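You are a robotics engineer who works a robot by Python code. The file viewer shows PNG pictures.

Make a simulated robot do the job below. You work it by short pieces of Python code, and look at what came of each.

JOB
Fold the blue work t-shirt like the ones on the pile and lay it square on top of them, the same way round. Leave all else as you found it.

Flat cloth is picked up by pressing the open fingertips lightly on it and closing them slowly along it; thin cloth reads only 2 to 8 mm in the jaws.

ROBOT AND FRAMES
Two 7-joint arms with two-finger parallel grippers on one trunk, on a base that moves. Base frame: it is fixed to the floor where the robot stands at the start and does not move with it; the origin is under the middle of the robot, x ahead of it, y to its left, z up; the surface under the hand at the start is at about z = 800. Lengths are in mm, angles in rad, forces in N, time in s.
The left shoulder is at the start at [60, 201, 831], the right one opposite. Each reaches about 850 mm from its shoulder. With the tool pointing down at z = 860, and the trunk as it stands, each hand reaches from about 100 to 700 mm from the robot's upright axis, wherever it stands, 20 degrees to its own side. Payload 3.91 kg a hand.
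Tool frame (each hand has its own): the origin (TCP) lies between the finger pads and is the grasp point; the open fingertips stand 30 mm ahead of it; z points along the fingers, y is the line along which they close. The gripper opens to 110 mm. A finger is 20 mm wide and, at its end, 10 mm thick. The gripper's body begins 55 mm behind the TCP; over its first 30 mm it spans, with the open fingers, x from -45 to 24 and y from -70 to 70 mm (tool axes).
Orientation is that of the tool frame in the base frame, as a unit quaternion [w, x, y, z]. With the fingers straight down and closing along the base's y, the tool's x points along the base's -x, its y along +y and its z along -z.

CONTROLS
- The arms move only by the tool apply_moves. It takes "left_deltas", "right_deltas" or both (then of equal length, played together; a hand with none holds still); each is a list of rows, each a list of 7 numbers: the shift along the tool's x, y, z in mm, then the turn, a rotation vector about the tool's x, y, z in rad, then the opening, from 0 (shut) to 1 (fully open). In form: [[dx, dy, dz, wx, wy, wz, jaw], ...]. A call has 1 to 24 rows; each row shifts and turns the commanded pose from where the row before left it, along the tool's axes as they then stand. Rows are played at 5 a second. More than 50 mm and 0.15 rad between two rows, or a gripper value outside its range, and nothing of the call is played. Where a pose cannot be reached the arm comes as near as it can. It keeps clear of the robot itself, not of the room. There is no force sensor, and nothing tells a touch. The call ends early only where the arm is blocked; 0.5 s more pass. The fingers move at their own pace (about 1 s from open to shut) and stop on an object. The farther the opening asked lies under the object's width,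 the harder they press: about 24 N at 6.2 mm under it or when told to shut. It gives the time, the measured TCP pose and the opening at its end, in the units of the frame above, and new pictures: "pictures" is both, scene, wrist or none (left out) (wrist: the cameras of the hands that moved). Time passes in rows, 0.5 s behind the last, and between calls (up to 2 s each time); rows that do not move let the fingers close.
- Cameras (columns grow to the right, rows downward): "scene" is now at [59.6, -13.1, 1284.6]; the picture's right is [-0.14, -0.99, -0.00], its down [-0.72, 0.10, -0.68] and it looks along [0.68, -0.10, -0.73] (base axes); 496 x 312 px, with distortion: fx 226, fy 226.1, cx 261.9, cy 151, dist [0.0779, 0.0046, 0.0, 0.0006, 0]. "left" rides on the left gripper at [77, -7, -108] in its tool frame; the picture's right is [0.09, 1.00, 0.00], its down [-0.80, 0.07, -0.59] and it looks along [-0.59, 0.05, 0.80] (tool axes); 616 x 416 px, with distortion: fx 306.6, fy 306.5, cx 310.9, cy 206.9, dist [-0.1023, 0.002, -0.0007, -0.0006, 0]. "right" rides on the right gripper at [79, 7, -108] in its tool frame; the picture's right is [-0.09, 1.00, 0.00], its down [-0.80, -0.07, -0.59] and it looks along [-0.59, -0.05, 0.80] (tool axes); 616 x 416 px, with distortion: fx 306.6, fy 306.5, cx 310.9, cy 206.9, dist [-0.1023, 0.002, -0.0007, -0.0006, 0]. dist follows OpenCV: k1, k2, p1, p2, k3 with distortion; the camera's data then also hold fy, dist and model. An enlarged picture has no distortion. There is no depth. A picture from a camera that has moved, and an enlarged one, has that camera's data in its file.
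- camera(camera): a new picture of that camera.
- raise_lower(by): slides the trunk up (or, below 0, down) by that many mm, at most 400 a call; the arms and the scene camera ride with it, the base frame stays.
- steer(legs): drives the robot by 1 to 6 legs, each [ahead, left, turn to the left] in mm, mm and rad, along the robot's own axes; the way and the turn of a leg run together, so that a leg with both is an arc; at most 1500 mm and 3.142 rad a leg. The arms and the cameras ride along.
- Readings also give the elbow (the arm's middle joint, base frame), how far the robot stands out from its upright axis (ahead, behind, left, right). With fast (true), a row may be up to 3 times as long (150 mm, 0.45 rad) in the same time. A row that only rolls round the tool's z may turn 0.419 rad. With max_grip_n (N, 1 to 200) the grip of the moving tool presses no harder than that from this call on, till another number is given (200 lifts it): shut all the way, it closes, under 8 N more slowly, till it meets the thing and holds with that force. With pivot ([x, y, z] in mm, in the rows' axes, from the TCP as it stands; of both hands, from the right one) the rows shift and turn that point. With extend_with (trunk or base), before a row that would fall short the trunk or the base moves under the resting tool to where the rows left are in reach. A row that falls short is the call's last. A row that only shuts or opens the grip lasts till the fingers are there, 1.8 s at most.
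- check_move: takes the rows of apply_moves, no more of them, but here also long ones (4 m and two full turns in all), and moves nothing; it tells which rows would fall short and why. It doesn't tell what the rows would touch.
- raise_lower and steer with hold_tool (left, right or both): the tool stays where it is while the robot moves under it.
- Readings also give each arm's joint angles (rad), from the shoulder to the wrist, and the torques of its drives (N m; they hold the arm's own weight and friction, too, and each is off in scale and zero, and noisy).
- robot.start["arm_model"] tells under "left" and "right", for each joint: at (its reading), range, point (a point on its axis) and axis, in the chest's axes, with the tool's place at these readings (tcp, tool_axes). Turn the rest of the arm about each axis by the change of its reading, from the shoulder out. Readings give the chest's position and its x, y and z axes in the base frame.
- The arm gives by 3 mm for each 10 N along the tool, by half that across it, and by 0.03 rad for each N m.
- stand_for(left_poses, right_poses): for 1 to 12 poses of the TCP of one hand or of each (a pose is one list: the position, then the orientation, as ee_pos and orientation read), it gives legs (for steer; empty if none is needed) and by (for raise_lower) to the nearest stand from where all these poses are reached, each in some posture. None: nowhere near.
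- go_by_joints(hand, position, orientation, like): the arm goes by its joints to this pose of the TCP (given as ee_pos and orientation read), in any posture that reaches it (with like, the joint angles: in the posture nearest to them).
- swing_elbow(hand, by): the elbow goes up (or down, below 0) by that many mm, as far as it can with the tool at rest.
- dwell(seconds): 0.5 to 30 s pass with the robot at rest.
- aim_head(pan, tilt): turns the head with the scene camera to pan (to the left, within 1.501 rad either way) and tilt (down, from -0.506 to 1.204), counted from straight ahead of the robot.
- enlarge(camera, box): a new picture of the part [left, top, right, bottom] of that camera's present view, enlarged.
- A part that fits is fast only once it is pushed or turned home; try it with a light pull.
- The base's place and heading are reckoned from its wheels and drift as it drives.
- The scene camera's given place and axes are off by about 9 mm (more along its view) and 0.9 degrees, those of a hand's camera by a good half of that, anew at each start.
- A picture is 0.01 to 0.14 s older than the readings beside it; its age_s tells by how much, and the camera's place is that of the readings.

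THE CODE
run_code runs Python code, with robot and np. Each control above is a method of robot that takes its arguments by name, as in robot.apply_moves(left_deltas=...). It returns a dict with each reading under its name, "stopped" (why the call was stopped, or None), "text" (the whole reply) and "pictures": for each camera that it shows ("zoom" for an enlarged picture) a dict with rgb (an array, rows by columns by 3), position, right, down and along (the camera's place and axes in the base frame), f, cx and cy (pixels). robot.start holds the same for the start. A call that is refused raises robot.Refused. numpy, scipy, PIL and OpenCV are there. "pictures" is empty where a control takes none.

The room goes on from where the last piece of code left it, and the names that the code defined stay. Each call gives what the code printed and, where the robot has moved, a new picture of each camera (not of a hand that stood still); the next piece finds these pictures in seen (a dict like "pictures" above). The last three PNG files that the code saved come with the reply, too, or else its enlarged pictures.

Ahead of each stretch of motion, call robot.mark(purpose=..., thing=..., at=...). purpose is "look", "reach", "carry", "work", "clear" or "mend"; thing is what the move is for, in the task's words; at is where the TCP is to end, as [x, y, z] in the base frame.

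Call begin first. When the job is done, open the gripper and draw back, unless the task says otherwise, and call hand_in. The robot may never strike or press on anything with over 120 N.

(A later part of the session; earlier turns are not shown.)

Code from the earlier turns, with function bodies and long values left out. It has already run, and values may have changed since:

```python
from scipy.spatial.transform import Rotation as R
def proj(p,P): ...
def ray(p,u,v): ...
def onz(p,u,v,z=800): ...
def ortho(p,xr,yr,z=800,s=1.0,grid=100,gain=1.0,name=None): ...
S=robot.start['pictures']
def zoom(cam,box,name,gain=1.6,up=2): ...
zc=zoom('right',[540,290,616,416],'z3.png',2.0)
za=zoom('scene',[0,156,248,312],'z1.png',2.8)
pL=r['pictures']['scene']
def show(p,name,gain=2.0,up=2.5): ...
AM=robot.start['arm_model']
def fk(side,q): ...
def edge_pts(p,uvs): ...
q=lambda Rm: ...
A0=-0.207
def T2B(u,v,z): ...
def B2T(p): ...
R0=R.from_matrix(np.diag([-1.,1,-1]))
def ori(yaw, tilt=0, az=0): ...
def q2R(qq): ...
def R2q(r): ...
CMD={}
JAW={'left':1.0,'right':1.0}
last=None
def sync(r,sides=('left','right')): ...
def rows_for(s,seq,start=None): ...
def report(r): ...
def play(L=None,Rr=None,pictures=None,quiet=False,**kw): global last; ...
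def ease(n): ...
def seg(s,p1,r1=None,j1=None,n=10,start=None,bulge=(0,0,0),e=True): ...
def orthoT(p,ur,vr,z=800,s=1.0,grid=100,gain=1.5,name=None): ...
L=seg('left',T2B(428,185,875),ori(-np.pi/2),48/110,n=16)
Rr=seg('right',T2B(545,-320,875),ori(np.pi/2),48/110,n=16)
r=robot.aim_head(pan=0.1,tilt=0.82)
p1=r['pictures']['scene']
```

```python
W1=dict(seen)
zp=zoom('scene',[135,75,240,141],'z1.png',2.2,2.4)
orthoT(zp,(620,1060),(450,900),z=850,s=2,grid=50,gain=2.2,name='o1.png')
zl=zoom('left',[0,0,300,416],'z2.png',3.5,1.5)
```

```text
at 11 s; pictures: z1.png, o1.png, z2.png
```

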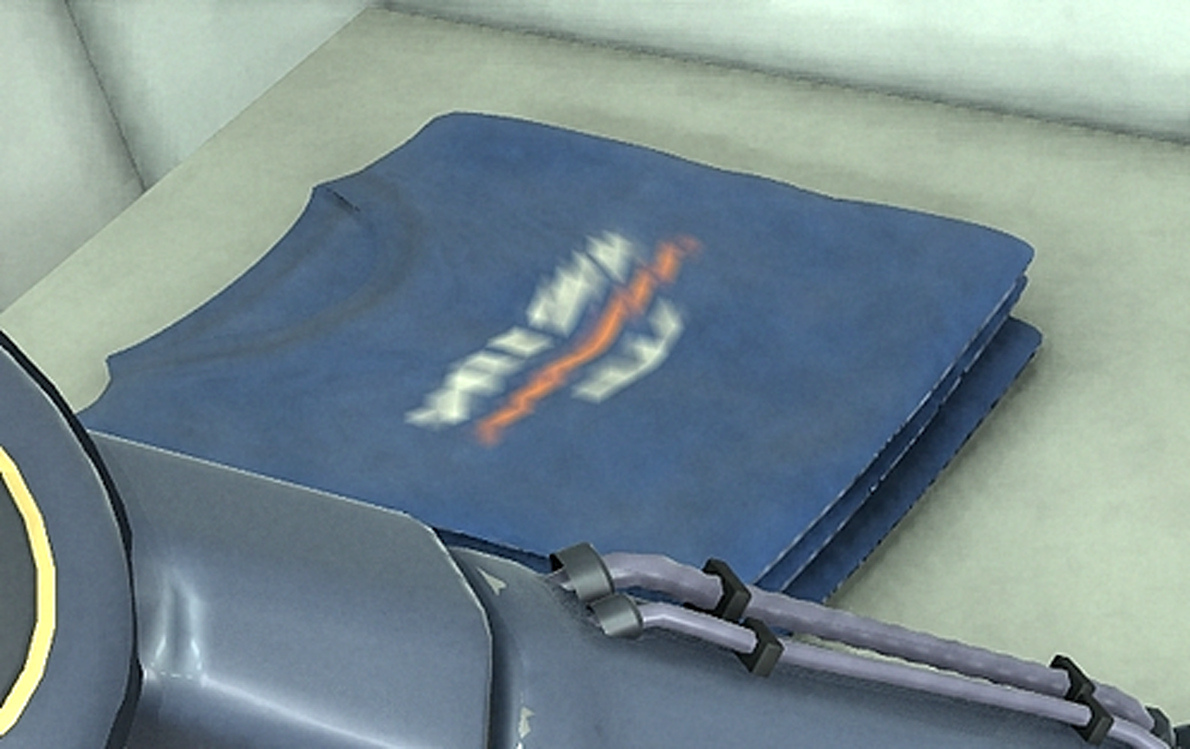

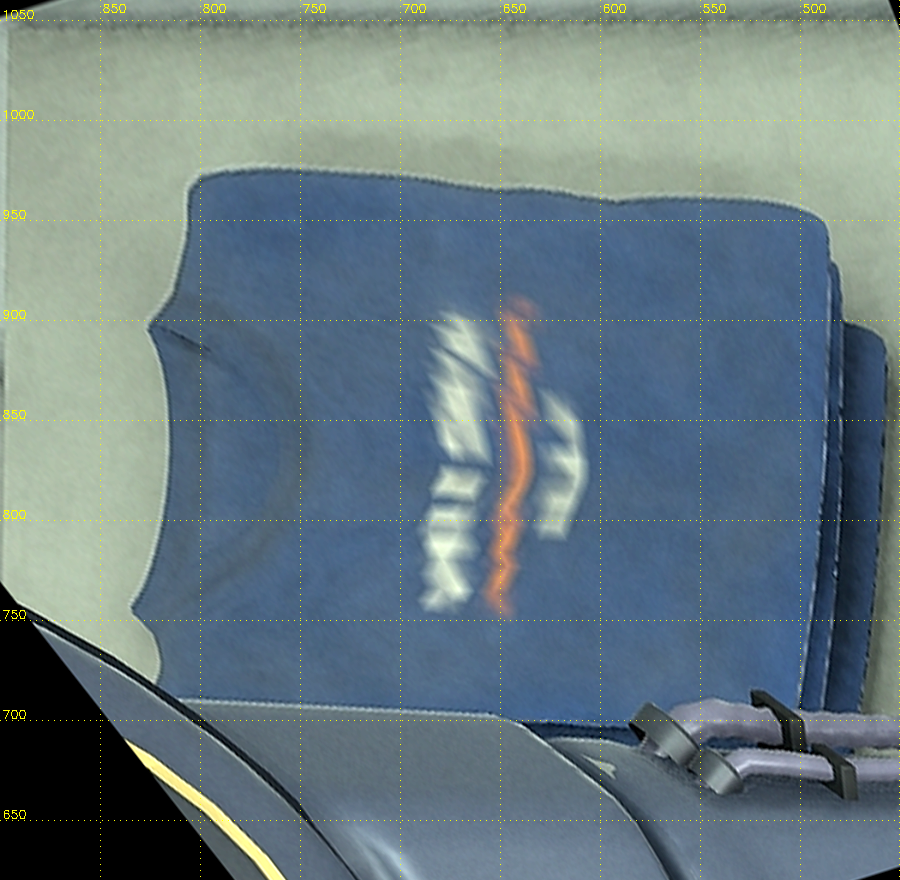

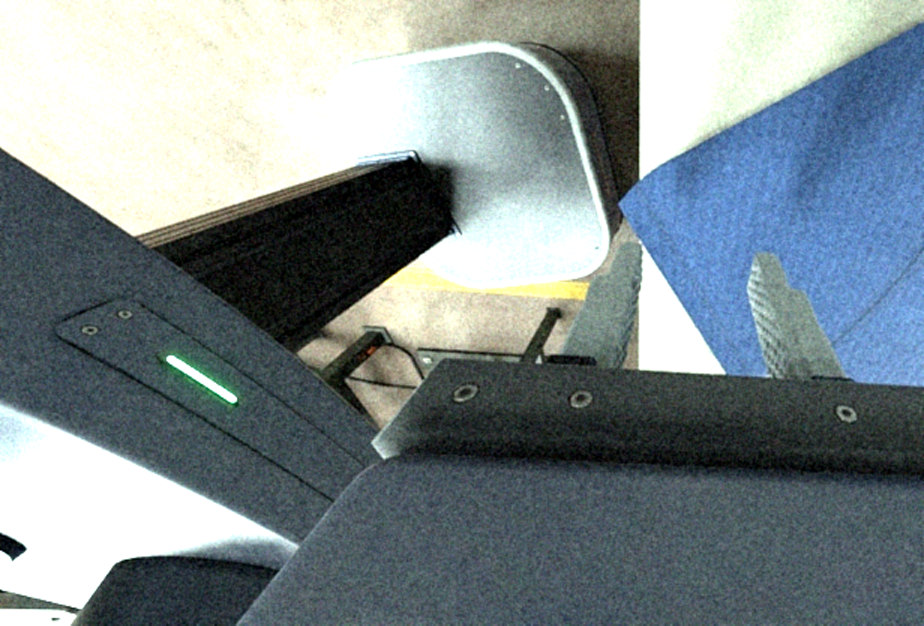

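```python
orthoT(W1['left'],(330,700),(60,380),z=801,s=2.5,grid=50,gain=2.5,name='o2.png')
orthoT(W1['right'],(370,750),(-480,-200),z=801,s=2.5,grid=50,gain=2,name='o3.png')
def tri(obs):
    Am=np.zeros((3,3));b=np.zeros(3)
    for p,u,v in obs:
        d=ray(p,u,v);M=np.eye(3)-np.outer(d,d);Am+=M;b+=M@p['position']
    X=np.linalg.solve(Am,b)
    return B2T(X).round(1),[round(float(np.linalg.norm(np.cross(X-p['position'],ray(p,u,v)))),1) for p,u,v in obs]
print('C',tri([(W1['right'],356.5,99.5),(S['right'],153.5,151.5)]),B2T(onz(W1['right'],356.5,99.5)))
print('A',tri([(W1['left'],246,114),(S['left'],310,62)]),B2T(onz(W1['left'],246,114)))
print('B',tri([(S['right'],491,156),(S['left'],176,103)]))
```

```text
C (array([ 512.8, -339.2,  799.6]), [2.2, 2.2]) [ 514.55604081 -337.90443476  800.        ]
A (array([386.1, 194.4, 798.7]), [1.0, 1.0]) [385.67330158 195.57538578 800.        ]
B (array([468.8,  60.1, 800.7]), [1.6, 1.6])
at 11 s; pictures: o2.png, o3.png
```

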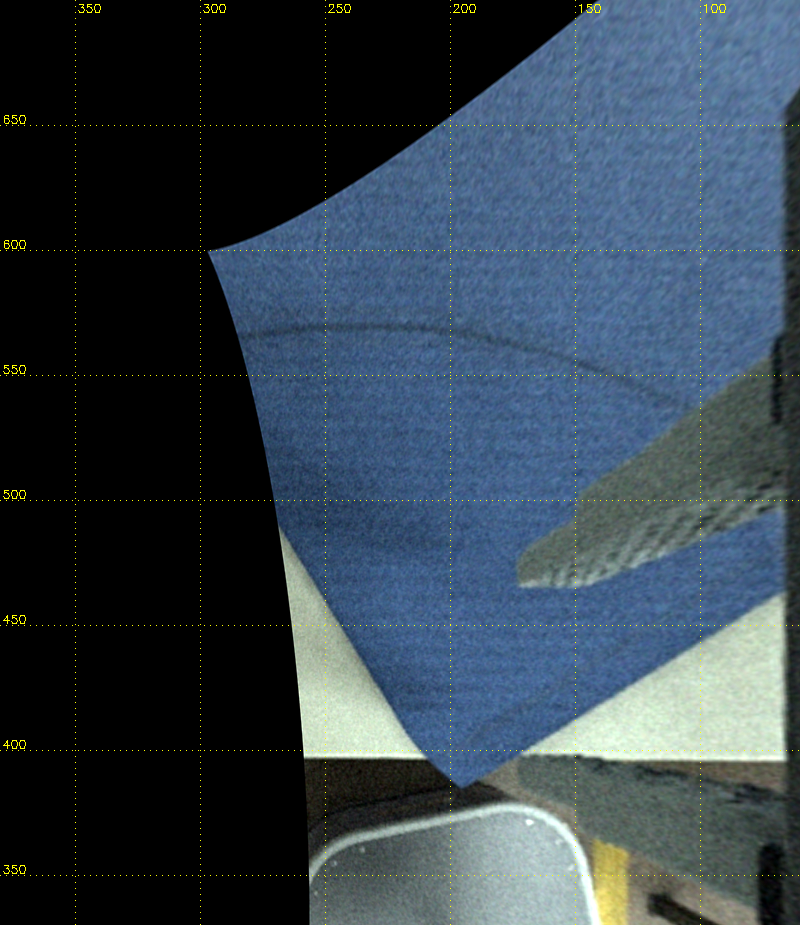

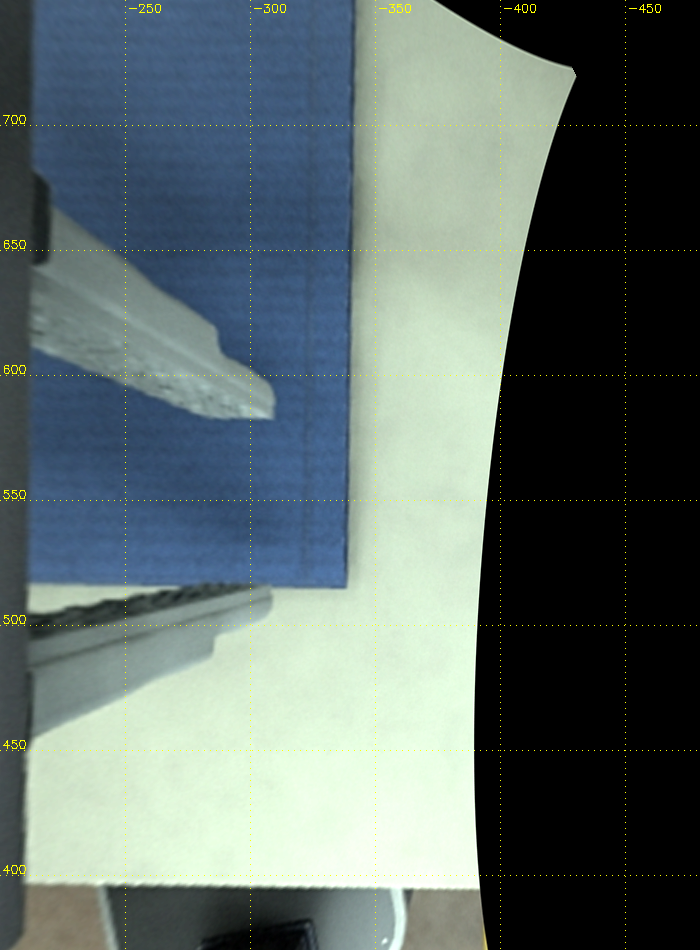

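```python
print('orange near end',tri([(zp,487/2.4,440/2.4),(za if False else S['scene'],28+645/992*84,45+432/624*53)]))
print('print white end',tri([(zp,406/2.4,418/2.4),(S['scene'],28+526/992*84,45+428/624*53)]))
print('orange near end R',tri([(zp,487/2.4,440/2.4),(zc,1103/2,300/2)]))
print('orange far end R',tri([(zp,695/2.4,241/2.4),(zc,752/2,461/2)]))
print('white end R',tri([(zp,406/2.4,418/2.4),(zc,1170/2,310/2)]))
print('far neck',tri([(zp,315/2.4,187/2.4),(zc,1092/2,461/2)]))
for z in (850,860):
    print(z,'near fold corner top',B2T(onz(zc,930/2,168/2,z)).round(),'near edge',B2T(onz(zc,1230/2,225/2,z)).round())
# plate
print(zl['position'])
for nm,uvs in (('low',[(0,150),(140,243),(260,340),(380,455)]),('top',[(0,405),(150,475),(295,545)])):
    for u,v in uvs:
        d=ray(zl,u/1.5,v/1.5); print(nm,[ (zl['position']+d*(x-zl['position'][0])/d[0]).round().tolist() for x in (150,170)])
print('col')
for u,v in [(140,243),(420,160),(295,352),(455,225)]:
    d=ray(zl,u/1.5,v/1.5); print([ (zl['position']+d*(x-zl['position'][0])/d[0]).round().tolist() for x in (-60,0,60)])
orthoT(W1['left'],(-450,450),(-450,450),z=150,s=1,gain=3,name='o1.png');
orthoT(W1['right'],(-450,450),(-450,450),z=150,s=1,gain=3,name='o2.png');
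```

```text
orange near end (array([728.9, 631.8, 869.9]), [4.8, 4.8])
print white end (array([745.5, 682.4, 857.6]), [3.7, 3.7])
orange near end R (array([759.1, 643.1, 858.7]), [10.3, 10.3])
orange far end R (array([914.1, 630.5, 858.3]), [10.8, 10.8])
white end R (array([766.7, 686.7, 855.5]), [11.4, 11.4])
far neck (array([922.4, 837.8, 844. ]), [13.1, 13.1])
850 near fold corner top [711. 525. 850.] near edge [733. 679. 850.]
860 near fold corner top [697. 499. 860.] near edge [718. 648. 860.]
[465.2 170.9 984.7]
low [[150.0, 175.0, 819.0], [170.0, 175.0, 829.0]]
low [[150.0, 125.0, 811.0], [170.0, 128.0, 822.0]]
low [[150.0, 51.0, 809.0], [170.0, 58.0, 820.0]]
low [[150.0, -83.0, 816.0], [170.0, -67.0, 827.0]]
top [[150.0, 86.0, 890.0], [170.0, 91.0, 896.0]]
top [[150.0, 24.0, 890.0], [170.0, 33.0, 896.0]]
top [[150.0, -74.0, 890.0], [170.0, -59.0, 896.0]]
col
[[-60.0, 95.0, 696.0], [0.0, 103.0, 729.0], [60.0, 112.0, 762.0]]
[[-60.0, 79.0, 308.0], [0.0, 90.0, 385.0], [60.0, 100.0, 463.0]]
[[-60.0, -63.0, 678.0], [0.0, -36.0, 713.0], [60.0, -9.0, 748.0]]
[[-60.0, -49.0, 311.0], [0.0, -24.0, 388.0], [60.0, 1.0, 465.0]]
at 11 s; pictures: o1.png, o2.png
```

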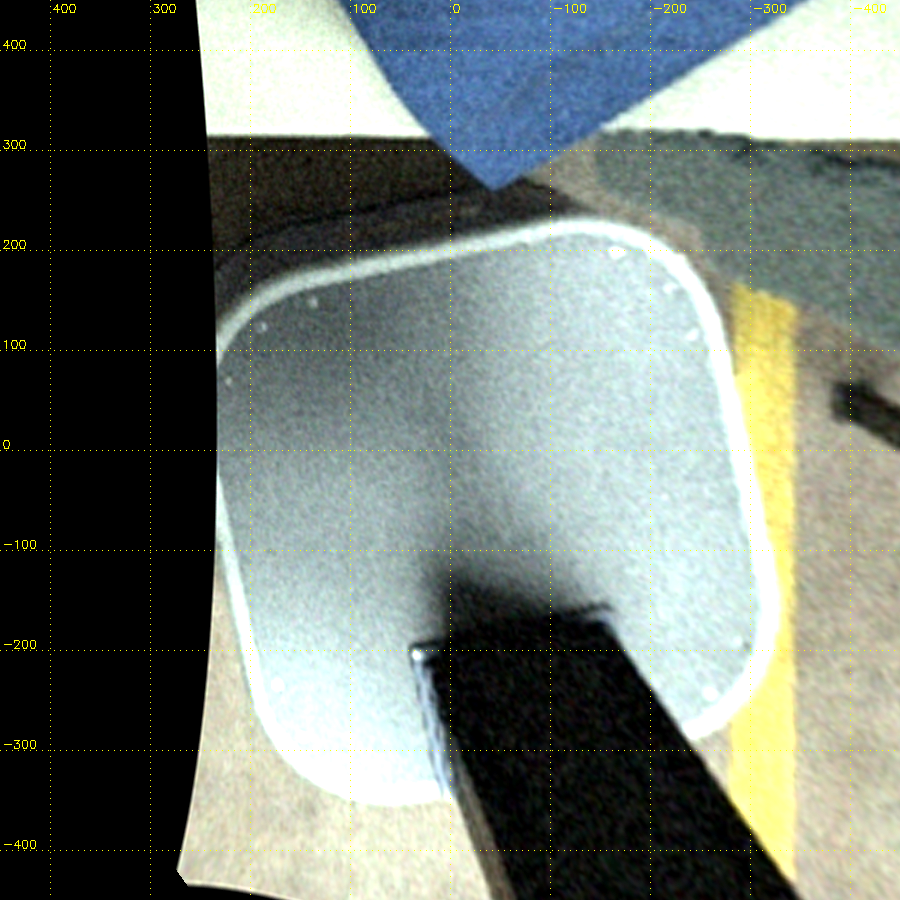

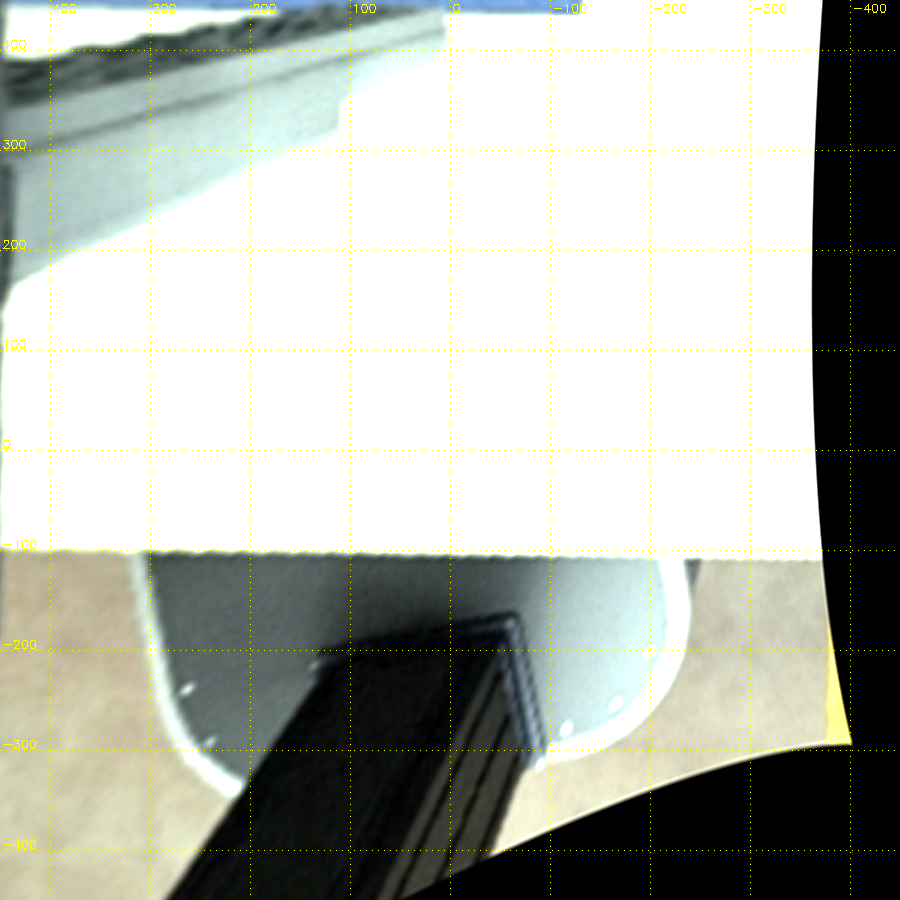

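```python
j=40/110
L=seg('left',T2B(430,190,834),None,j,n=5); Rr=seg('right',T2B(546,-322,834),None,j,n=5)
r=play(L,Rr)
r=play(seg('left',T2B(430,190,830),n=2),seg('right',T2B(546,-322,830),n=2))
```

```text
left T [428.9 189.8 835.5] err [-1.1 -0.2  1.5] rot 0.005 w 39.9 q [-0.059, 0.876, 0.216, 1.775, -0.787, 0.749, -0.92] tq [-4.18, -13.49, 1.93, -2.75, -0.14, 0.14, 0.01] elb [ 259.  321. 1270.]
right T [ 545.3 -320.8  836.2] err [-0.7  1.2  2.2] rot 0.004 w 44.5 q [0.562, 0.705, 0.105, 1.555, -0.539, 0.785, -1.484] tq [-5.03, -16.93, 2.27, -3.91, -0.08, -0.09, 0.08] elb [ 322. -340. 1263.]
stopped None base [4.3, -0.2, -0.004] chest [2.3, -0.9, 1060.8] t 12.9
left T [429.2 189.9 832.9] err [-0.8 -0.1  2.9] rot 0.005 w 39.9 q [-0.061, 0.883, 0.213, 1.773, -0.791, 0.744, -0.918] tq [-3.95, -12.2, 1.5, -2.84, -0.21, 0.05, 0.07] elb [ 261.  320. 1268.]
right T [ 545.9 -321.   833. ] err [-0.1  1.   3. ] rot 0.005 w 40.3 q [0.564, 0.716, 0.103, 1.55, -0.541, 0.784, -1.484] tq [-4.5, -17.34, 2.39, -3.47, -0.05, -0.23, 0.06] elb [ 324. -341. 1260.]
stopped None base [4.3, -0.2, -0.004] chest [2.1, -0.9, 1060.9] t 13.8
at 14 s; pictures: scene, right, left
```

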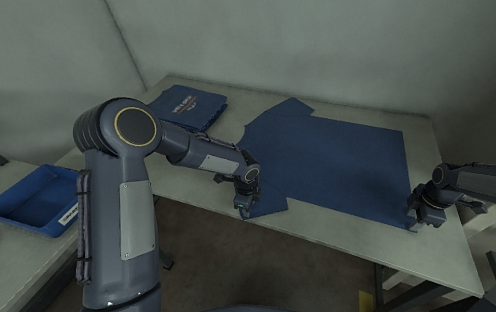

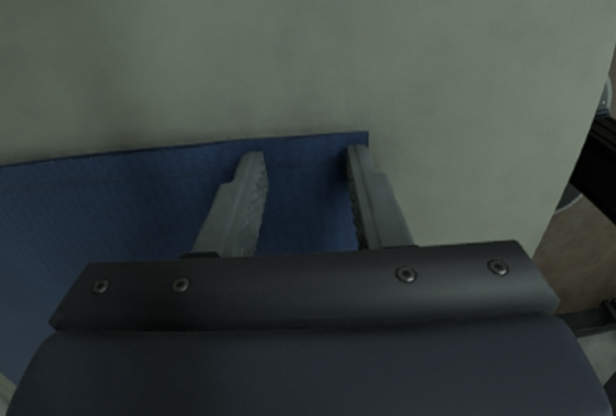

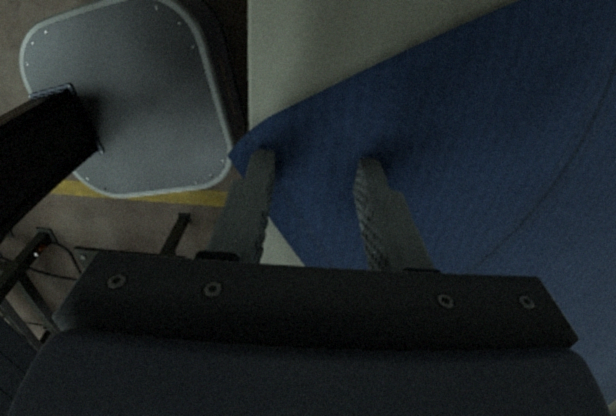

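```python
r=play(seg('left',T2B(430,190,828),n=1),seg('right',T2B(546,-322,828),n=1))
def close_seq(s,shift,n=8):
    p0,r0=CMD[s]; j0=JAW[s]
    return [(p0+np.array(shift)*(i+1)/n,r0,float(max(0,j0*(1-(i+1)/n)))) for i in range(n)]+[(p0+np.array(shift),r0,0.0)]*2
r=play(close_seq('left',T2B(16,0,0)),close_seq('right',T2B(16,0,0)))
```

```text
left T [429.1 189.9 832.5] err [-0.9 -0.1  4.5] rot 0.006 w 39.9 q [-0.059, 0.883, 0.211, 1.773, -0.792, 0.74, -0.916] tq [-3.41, -11.14, 1.04, -2.51, -0.11, 0.33, -0.03] elb [ 261.  320. 1268.]
right T [ 545.8 -321.   832.4] err [-0.2  1.   4.4] rot 0.003 w 39.9 q [0.562, 0.716, 0.101, 1.552, -0.543, 0.778, -1.482] tq [-4.73, -14.78, 2.01, -3.02, -0.03, -0.25, 0.1] elb [ 325. -340. 1260.]
stopped None base [4.3, -0.2, -0.004] chest [1.8, -0.8, 1061.0] t 14.4
left T [444.9 190.  832.4] err [-1.1 -0.   4.4] rot 0.003 w 4.6 q [-0.058, 0.911, 0.222, 1.71, -0.78, 0.771, -0.944] tq [-3.92, -11.1, 0.79, -3.16, -0.44, -0.58, 0.02] elb [ 267.  320. 1261.]
right T [ 561.1 -320.7  832.5] err [-0.9  1.3  4.5] rot 0.006 w 5.3 q [0.552, 0.747, 0.105, 1.489, -0.538, 0.808, -1.487] tq [-4.39, -15.58, 2.27, -3.25, -0.03, -0.43, 0.07] elb [ 332. -339. 1253.]
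stopped None base [4.3, -0.2, -0.004] chest [1.6, -0.6, 1060.8] t 16.4
at 16 s; pictures: scene, right, left
```

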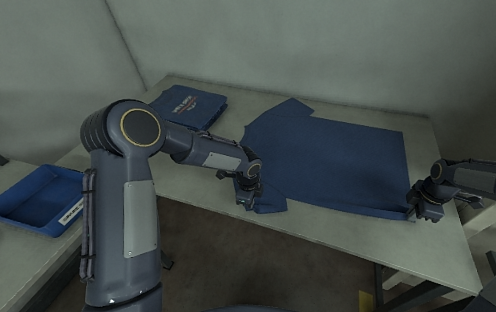

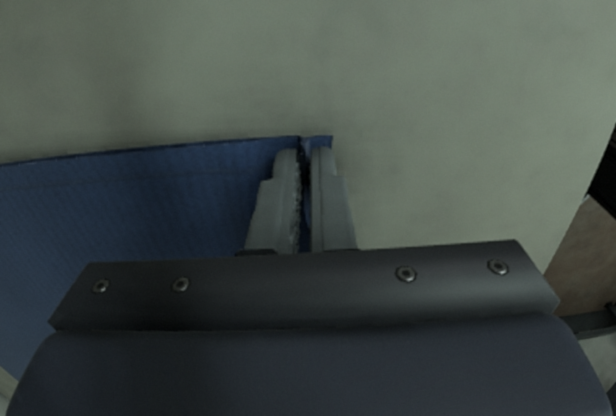

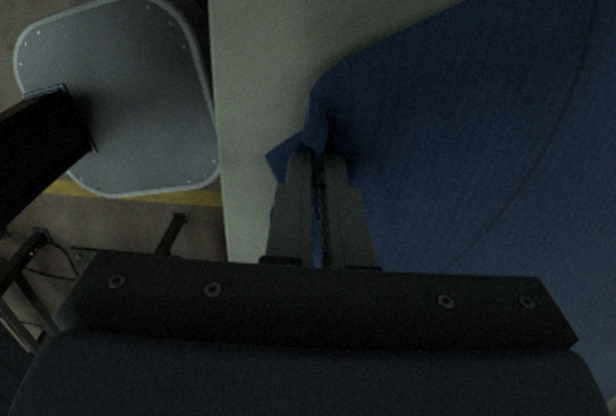

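```python
def tip_pose(u,v,h,rot,j=0.0):
    return (T2B(u,v,802+h)-rot.apply([0,0,30]),rot,j)
robot.mark(purpose='work',thing='blue work t-shirt: fold near side in',at=T2B(635,190,990).tolist())
L=[];Rr=[]
for t in ease(12):
    th=t*np.radians(95)
    L.append(tip_pose(627-181*np.cos(th),190,158*np.sin(th),ori(-np.pi/2,-0.15*t,0)))
    Rr.append(tip_pose(627-65*np.cos(th),-322-5*t,57*np.sin(th),ori(np.pi/2,-0.15*t,0)))
for s,sq in (('left',L),('right',Rr)):
    print(robot.check_move(**{s+'_deltas':rows_for(s,sq)})['text'])
```

```text
left hand would fall short: row 11, 12 (row 11: joint 4 at its end (1 is at the shoulder); short by 5.0 mm and 0.0 rad; no clear posture reaches the last pose from here; it does with the base 100.0 mm ahead and 0.0 to the left; it does with the tool turned by [0.279, -0.436, -0.052] rad about the base axes; with extend_with the robot looks for a place from which the rows are in reach)
every row is in reach
at 17 s; pictures: scene
```

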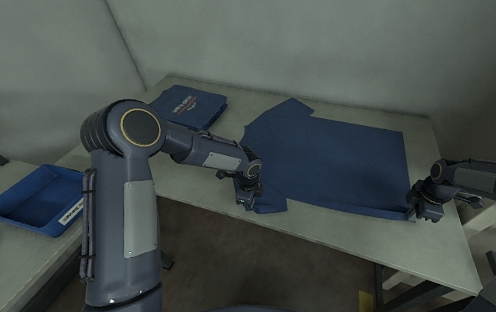

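```python
L=[];Rr=[]
for t in ease(11):
    th=t*np.radians(88)
    L.append(tip_pose(627-181*np.cos(th),190,160*np.sin(th),ori(-np.pi/2)))
    Rr.append(tip_pose(627-65*np.cos(th),-322-5*t,58*np.sin(th),ori(np.pi/2)))
robot.mark(purpose='work',thing='blue work t-shirt: fold near side in',at=L[-1][0].tolist())
r=play(L,Rr)
z=zoom('scene',[200,80,460,245],'z1.png',2.0,2.4)
```

```text
left T [619.8 189.5 994.1] err [-0.9 -0.5  2.2] rot 0.004 w 4.2 q [-0.202, 1.134, 0.319, 0.656, -0.613, 1.518, -1.342] tq [-5.59, -18.39, 1.72, -5.31, -0.25, 0.33, 0.12] elb [ 313.  262. 1216.]
right T [ 624.  -326.4  892.5] err [-0.7  0.6  2.5] rot 0.005 w 5.3 q [0.506, 0.787, 0.148, 1.182, -0.483, 1.079, -1.562] tq [-5.15, -19.65, 2.29, -4.66, -0.19, -0.24, 0.09] elb [ 344. -328. 1246.]
stopped None base [4.3, -0.2, -0.004] chest [3.1, -1.0, 1060.8] t 19.2
at 19 s; pictures: scene, right, left, z1.png
```

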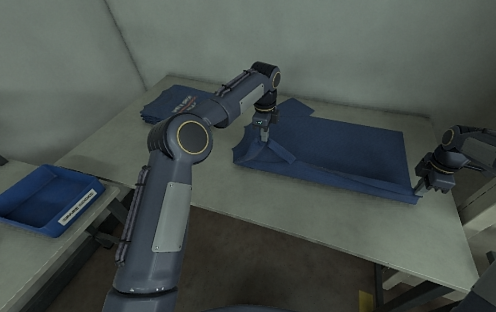

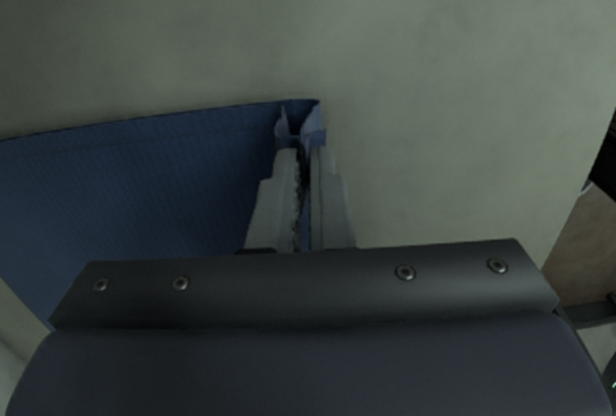

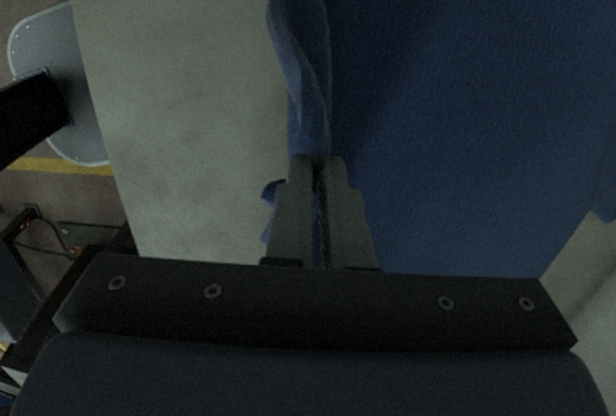

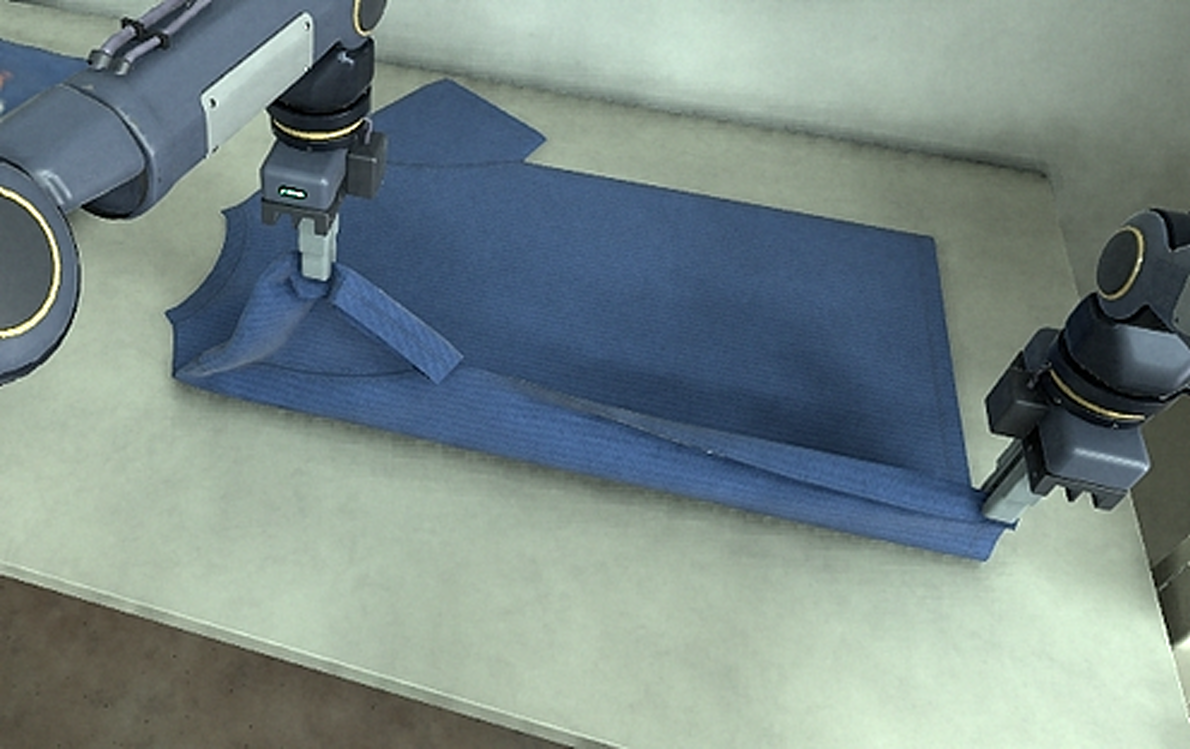

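```python
ps=seen['scene']
for uv in [(147,89),(128,47),(110,5)]:
    d=B2T(ray(ps,*uv)); o=B2T(ps['position']); print(uv,[(o+d*(v-o[1])/d[1]).round().tolist() for v in (1100,1140,1180)])
orthoT(pL,(-500,1000),(500,1400),z=0,s=0.7,gain=2.5,name='o2.png')
orthoT(ps,(300,1250),(-550,1000),s=0.8,name='o1.png')
z=zoom('scene',[380,90,496,163],'z1.png',2.5,2)
```

```text
(147, 89) [[1063.0, 1100.0, 707.0], [1100.0, 1140.0, 677.0], [1137.0, 1180.0, 647.0]]
(128, 47) [[1062.0, 1100.0, 962.0], [1099.0, 1140.0, 941.0], [1137.0, 1180.0, 921.0]]
(110, 5) [[1070.0, 1100.0, 1148.0], [1107.0, 1140.0, 1135.0], [1145.0, 1180.0, 1121.0]]
at 21 s; pictures: o2.png, o1.png, z1.png
```

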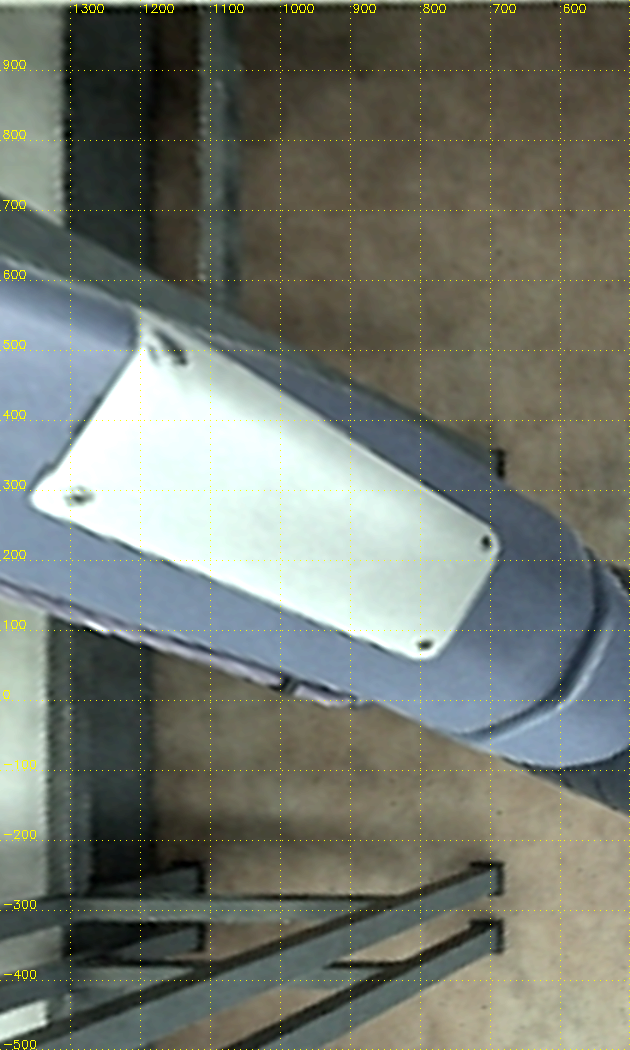

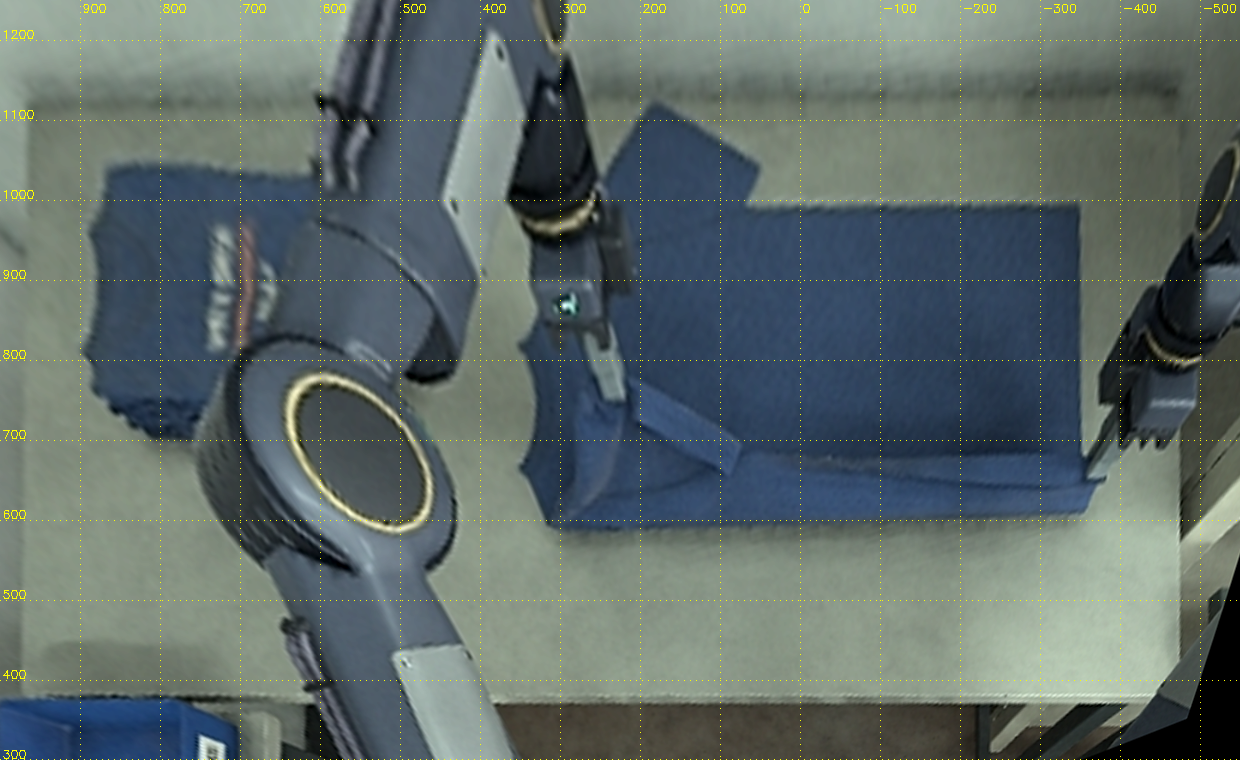

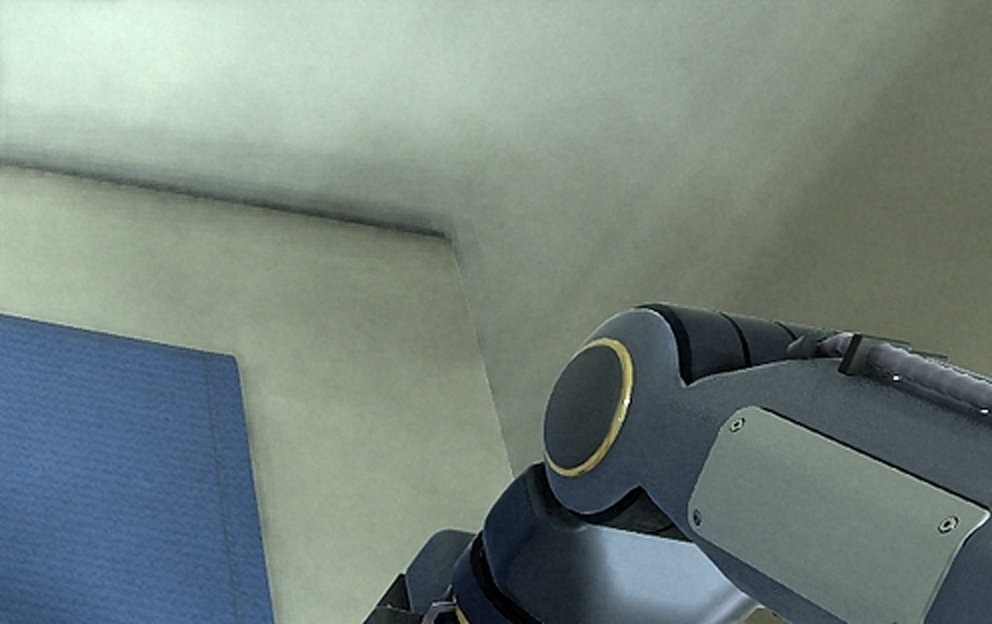

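```python
def leg_to(u,v,h,r=None):
    x,y,th=(r or last)['robot x, y, heading']; g=T2B(u,v,0); d=np.array([g[0]-x,g[1]-y]); dth=h+A0-th
    c,s=np.cos(-th),np.sin(-th); d=np.array([c*d[0]-s*d[1],s*d[0]+c*d[1]])
    if abs(dth)>1e-4:
        a=np.sin(dth)/dth; b=(1-np.cos(dth))/dth
        d=np.linalg.solve(np.array([[a,-b],[b,a]]),d)
    return [float(d[0]),float(d[1]),float(dth)]
def baseT(r=None):
    x,y,th=(r or last)['robot x, y, heading']; return B2T([x,y,0])[:2].round(1),round(th-A0,3)
robot.mark(purpose='work',thing='blue work t-shirt: fold near side in',at=CMD['left'][0].tolist())
last=robot.raise_lower(by=75,hold_tool='both'); report(last)
lg=leg_to(240,-45,-0.15); print(lg)
last=robot.steer(legs=[lg],hold_tool='both'); report(last); print(baseT()); print(last['text'][:600])
```

```text
left T [620.1 190.  993.7] err [-0.6 -0.   1.8] rot 0.003 w 4.2 q [-0.147, 1.197, 0.321, 0.766, -0.648, 1.356, -1.304] tq [-5.73, -18.72, 1.68, -5.49, -0.14, 0.33, 0.04] elb [ 322.  272. 1266.]
right T [ 624.  -326.4  891.6] err [-0.7  0.6  1.6] rot 0.003 w 5.3 q [0.538, 0.916, 0.127, 1.18, -0.513, 0.944, -1.546] tq [-5.54, -20.46, 2.3, -4.12, -0.13, -0.02, 0.06] elb [ 366. -333. 1281.]
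stopped None base [4.3, -0.2, -0.004] chest [3.2, -1.1, 1134.0] t 23.4
[235.67907879645375, -52.18919418291818, -0.353]
left T [615.1 185.7 994.1] err [-5.6 -4.3  2.2] rot 0.018 w 3.8 q [0.365, 0.258, 0.182, 2.173, -0.6, 0.738, -1.164] tq [-2.85, -7.7, 1.13, -4.1, -0.22, 0.01, 0.1] elb [ 422.  272. 1431.]
right T [ 611.  -330.   893.6] err [-13.8  -3.    3.6] rot 0.024 w 5.3 q [0.112, 0.726, 0.037, 1.951, -0.756, 0.564, -1.131] tq [-4.53, -13.74, 2.17, -2.67, -0.02, -0.01, 0.02] elb [ 457. -396. 1363.]
stopped None base [213.4, -89.4, -0.373] chest [216.0, -89.5, 1134.1] t 28.8
(array([227.2, -43.6]), -0.166)
clock: 28.8
left_ee_pos: [640.1, 55.3, 994.1]
left_orientation: [0.0, 0.782, 0.623, 0.0]
left_gripper_width: 3.8
left_joint angles: [0.365, 0.258, 0.182, 2.173, -0.6, 0.738, -1.164]
left_joint torques: [-2.85, -7.7, 1.13, -4.1, -0.22, 0.01, 0.1]
left_elbow: [469.0, 179.0, 1431.0]
right_ee_pos: [530.1, -448.5, 893.6]
right_orientation: [-0.001, -0.621, 0.784, -0.001]
right_gripper_width: 5.3
right_joint angles: [0.112, 0.726, 0.037, 1.951, -0.756, 0.564, -1.131]
right_joint torques: [-4.53, -13.74, 2.17, -2.67, -0.02, -0.01, 0.02]
right_elbow: [366.0, -482.0, 1363.0]
trunk travel left (down, up
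at 29 s; pictures: scene, right, left
```

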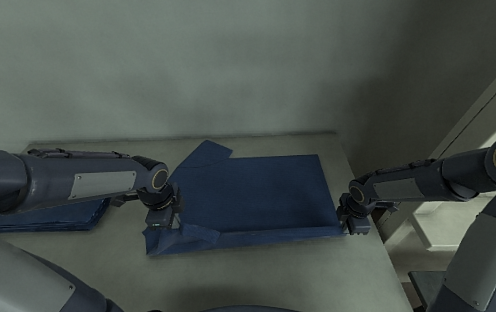

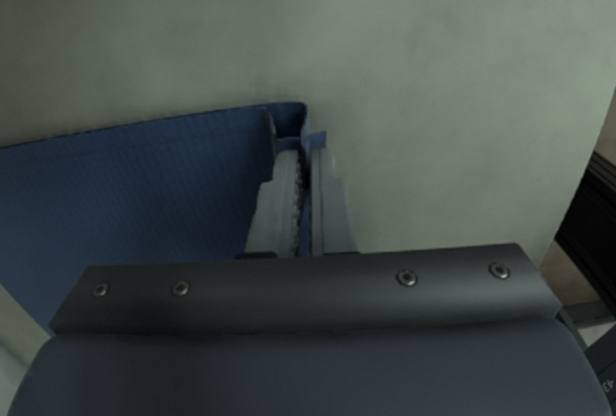

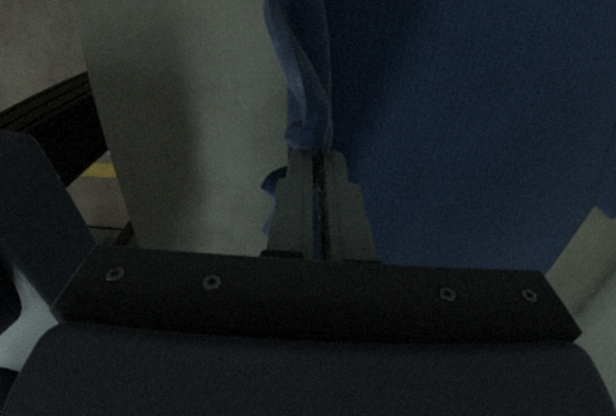

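```python
sync(last)
orthoT(seen['scene'],(380,1200),(-550,700),s=1,name='o1.png')
orthoT(seen['right'],(370,900),(-480,-50),z=801,s=1.8,grid=50,gain=2,name='o2.png')
orthoT(seen['left'],(370,1150),(-200,400),z=801,s=1.2,grid=50,gain=3,name='o3.png');
```

```text
at 29 s; pictures: o1.png, o2.png, o3.png
```

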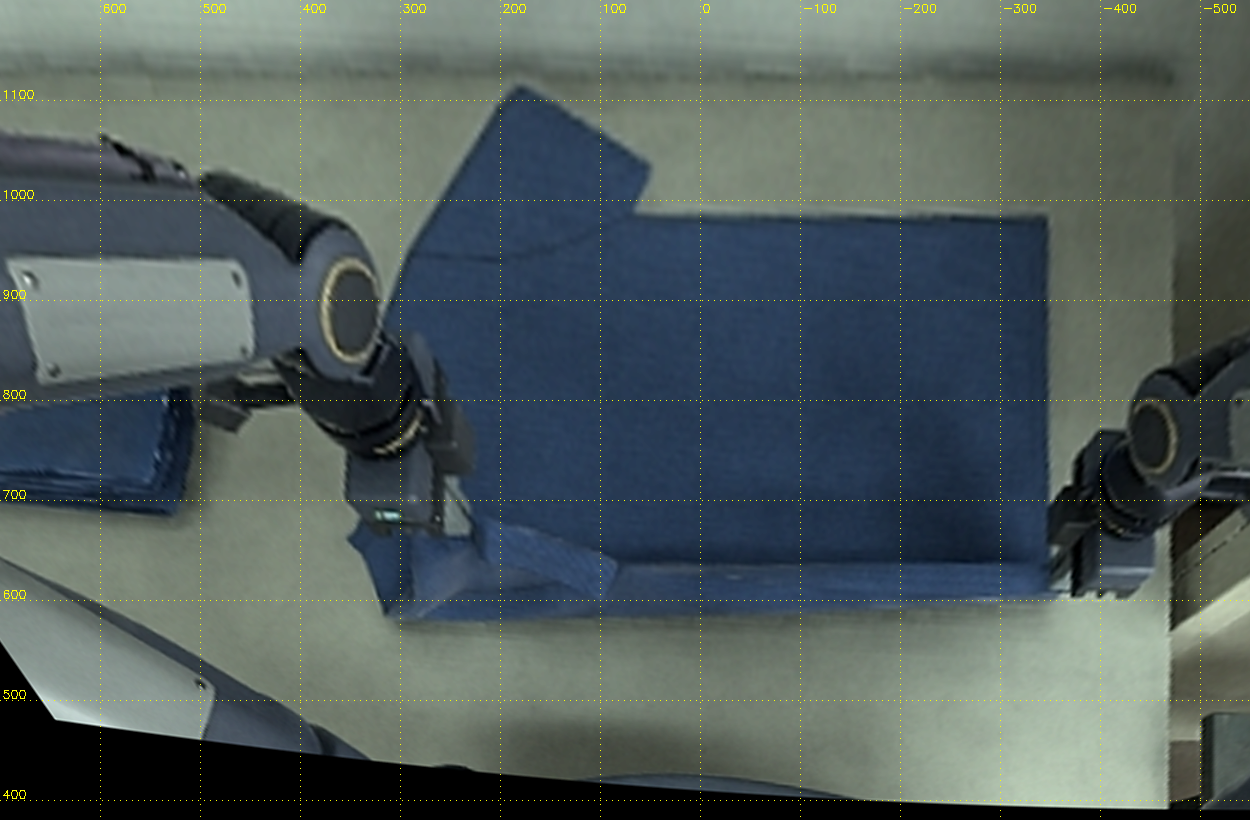

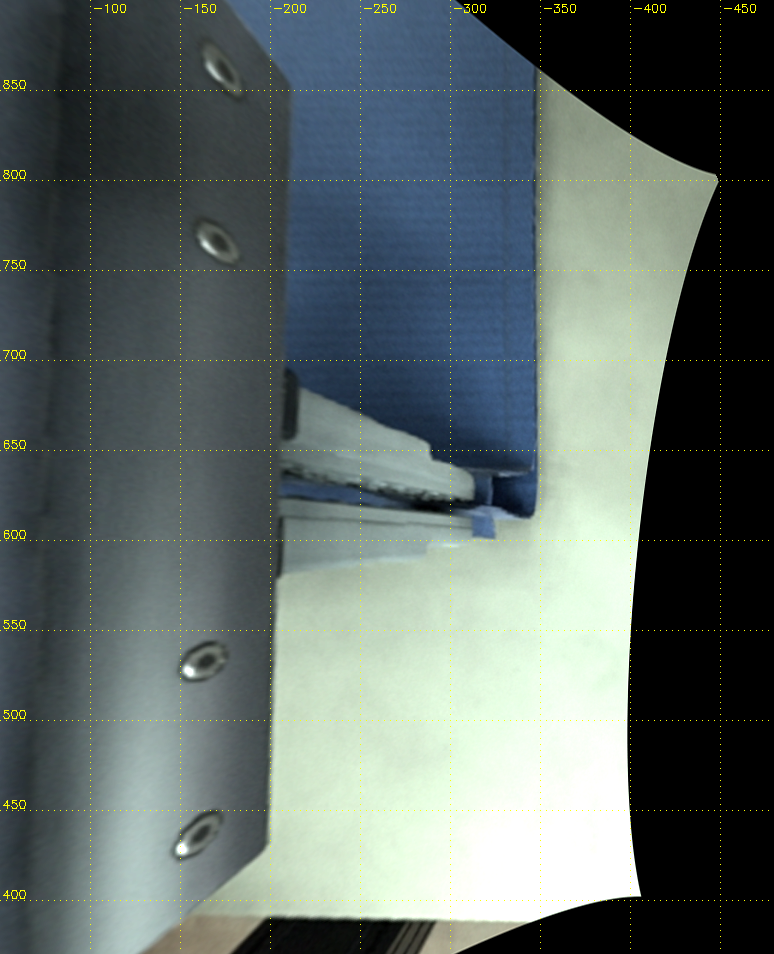

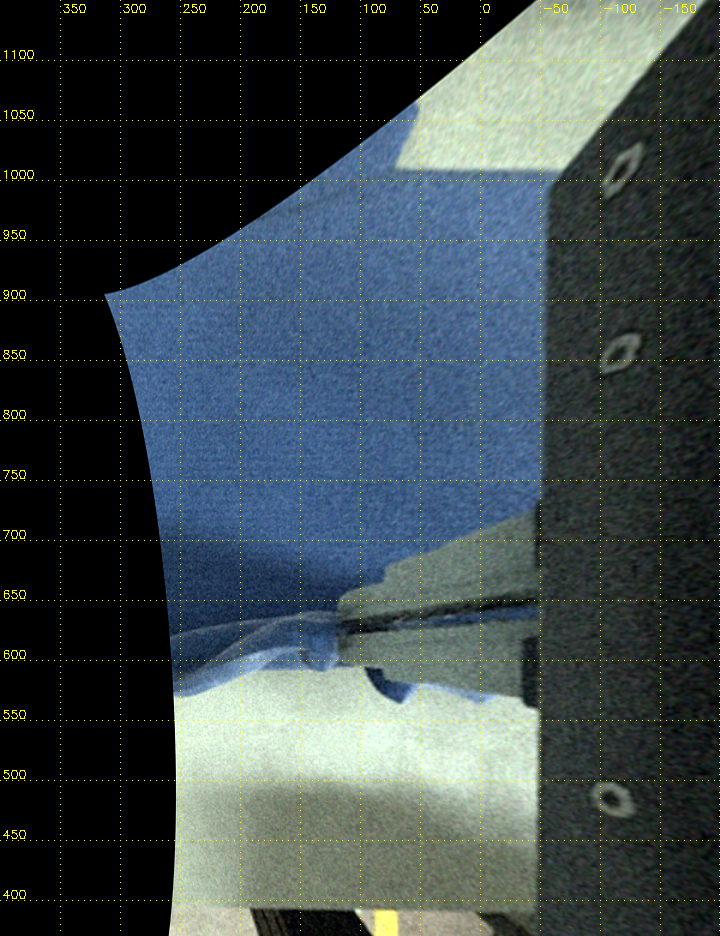

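```python
L=[];Rr=[]
for t in ease(12):
    th=np.radians(90)*t
    L.append(tip_pose(617+170*np.sin(th),188,16+144*np.cos(th),ori(-np.pi/2,-0.55*t,0)))
    Rr.append(tip_pose(614+62*np.sin(th),-329+4*t,16+44*np.cos(th),ori(np.pi/2,-0.55*t,0)))
for s,sq in (('left',L),('right',Rr)):
    print(robot.check_move(**{s+'_deltas':rows_for(s,sq)})['text'])
robot.mark(purpose='work',thing='blue work t-shirt: fold near side in',at=L[-1][0].tolist())
r=play(L,Rr)
def look(name='o1.png',ur=(500,1180),vr=(-450,450),box=None,s=1.4,z=803,gain=2.0,grid=50):
    p=robot.camera(camera='scene')['pictures']['scene']
    P=np.array([T2B(u,v,z) for u in ur for v in vr]); pp=dict(p)
    uv=proj(p,P); 
    b=[max(0,np.nanmin(uv[:,0])),max(0,np.nanmin(uv[:,1])),min(496,np.nanmax(uv[:,0])),min(312,np.nanmax(uv[:,1]))]
    zz=robot.enlarge(camera='scene',box=[int(x) for x in (box or b)])['pictures']['zoom']
    orthoT(zz,ur,vr,z=z,s=s,gain=gain,grid=grid,name=name); return zz
z=look()
```

```text
every row is in reach
every row is in reach
left T [802.2 187.  843.3] err [-0.5 -1.  -0.3] rot 0.006 w 3.4 q [0.332, 1.292, 0.131, 0.803, -0.476, 1.553, -1.442] tq [-4.91, -18.02, 0.74, -4.0, -0.1, 0.74, 0.07] elb [ 644.  225. 1186.]
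right T [ 691.8 -326.4  842.9] err [ 0.2 -1.4 -0.7] rot 0.005 w 4.9 q [0.106, 1.262, 0.117, 1.079, -0.52, 1.415, -1.424] tq [-6.57, -19.56, 2.44, -3.54, -0.04, 0.45, 0.06] elb [ 560. -370. 1219.]
stopped None base [213.4, -89.3, -0.373] chest [217.4, -90.0, 1134.1] t 33.5
at 34 s; pictures: scene, right, left, o1.png
```

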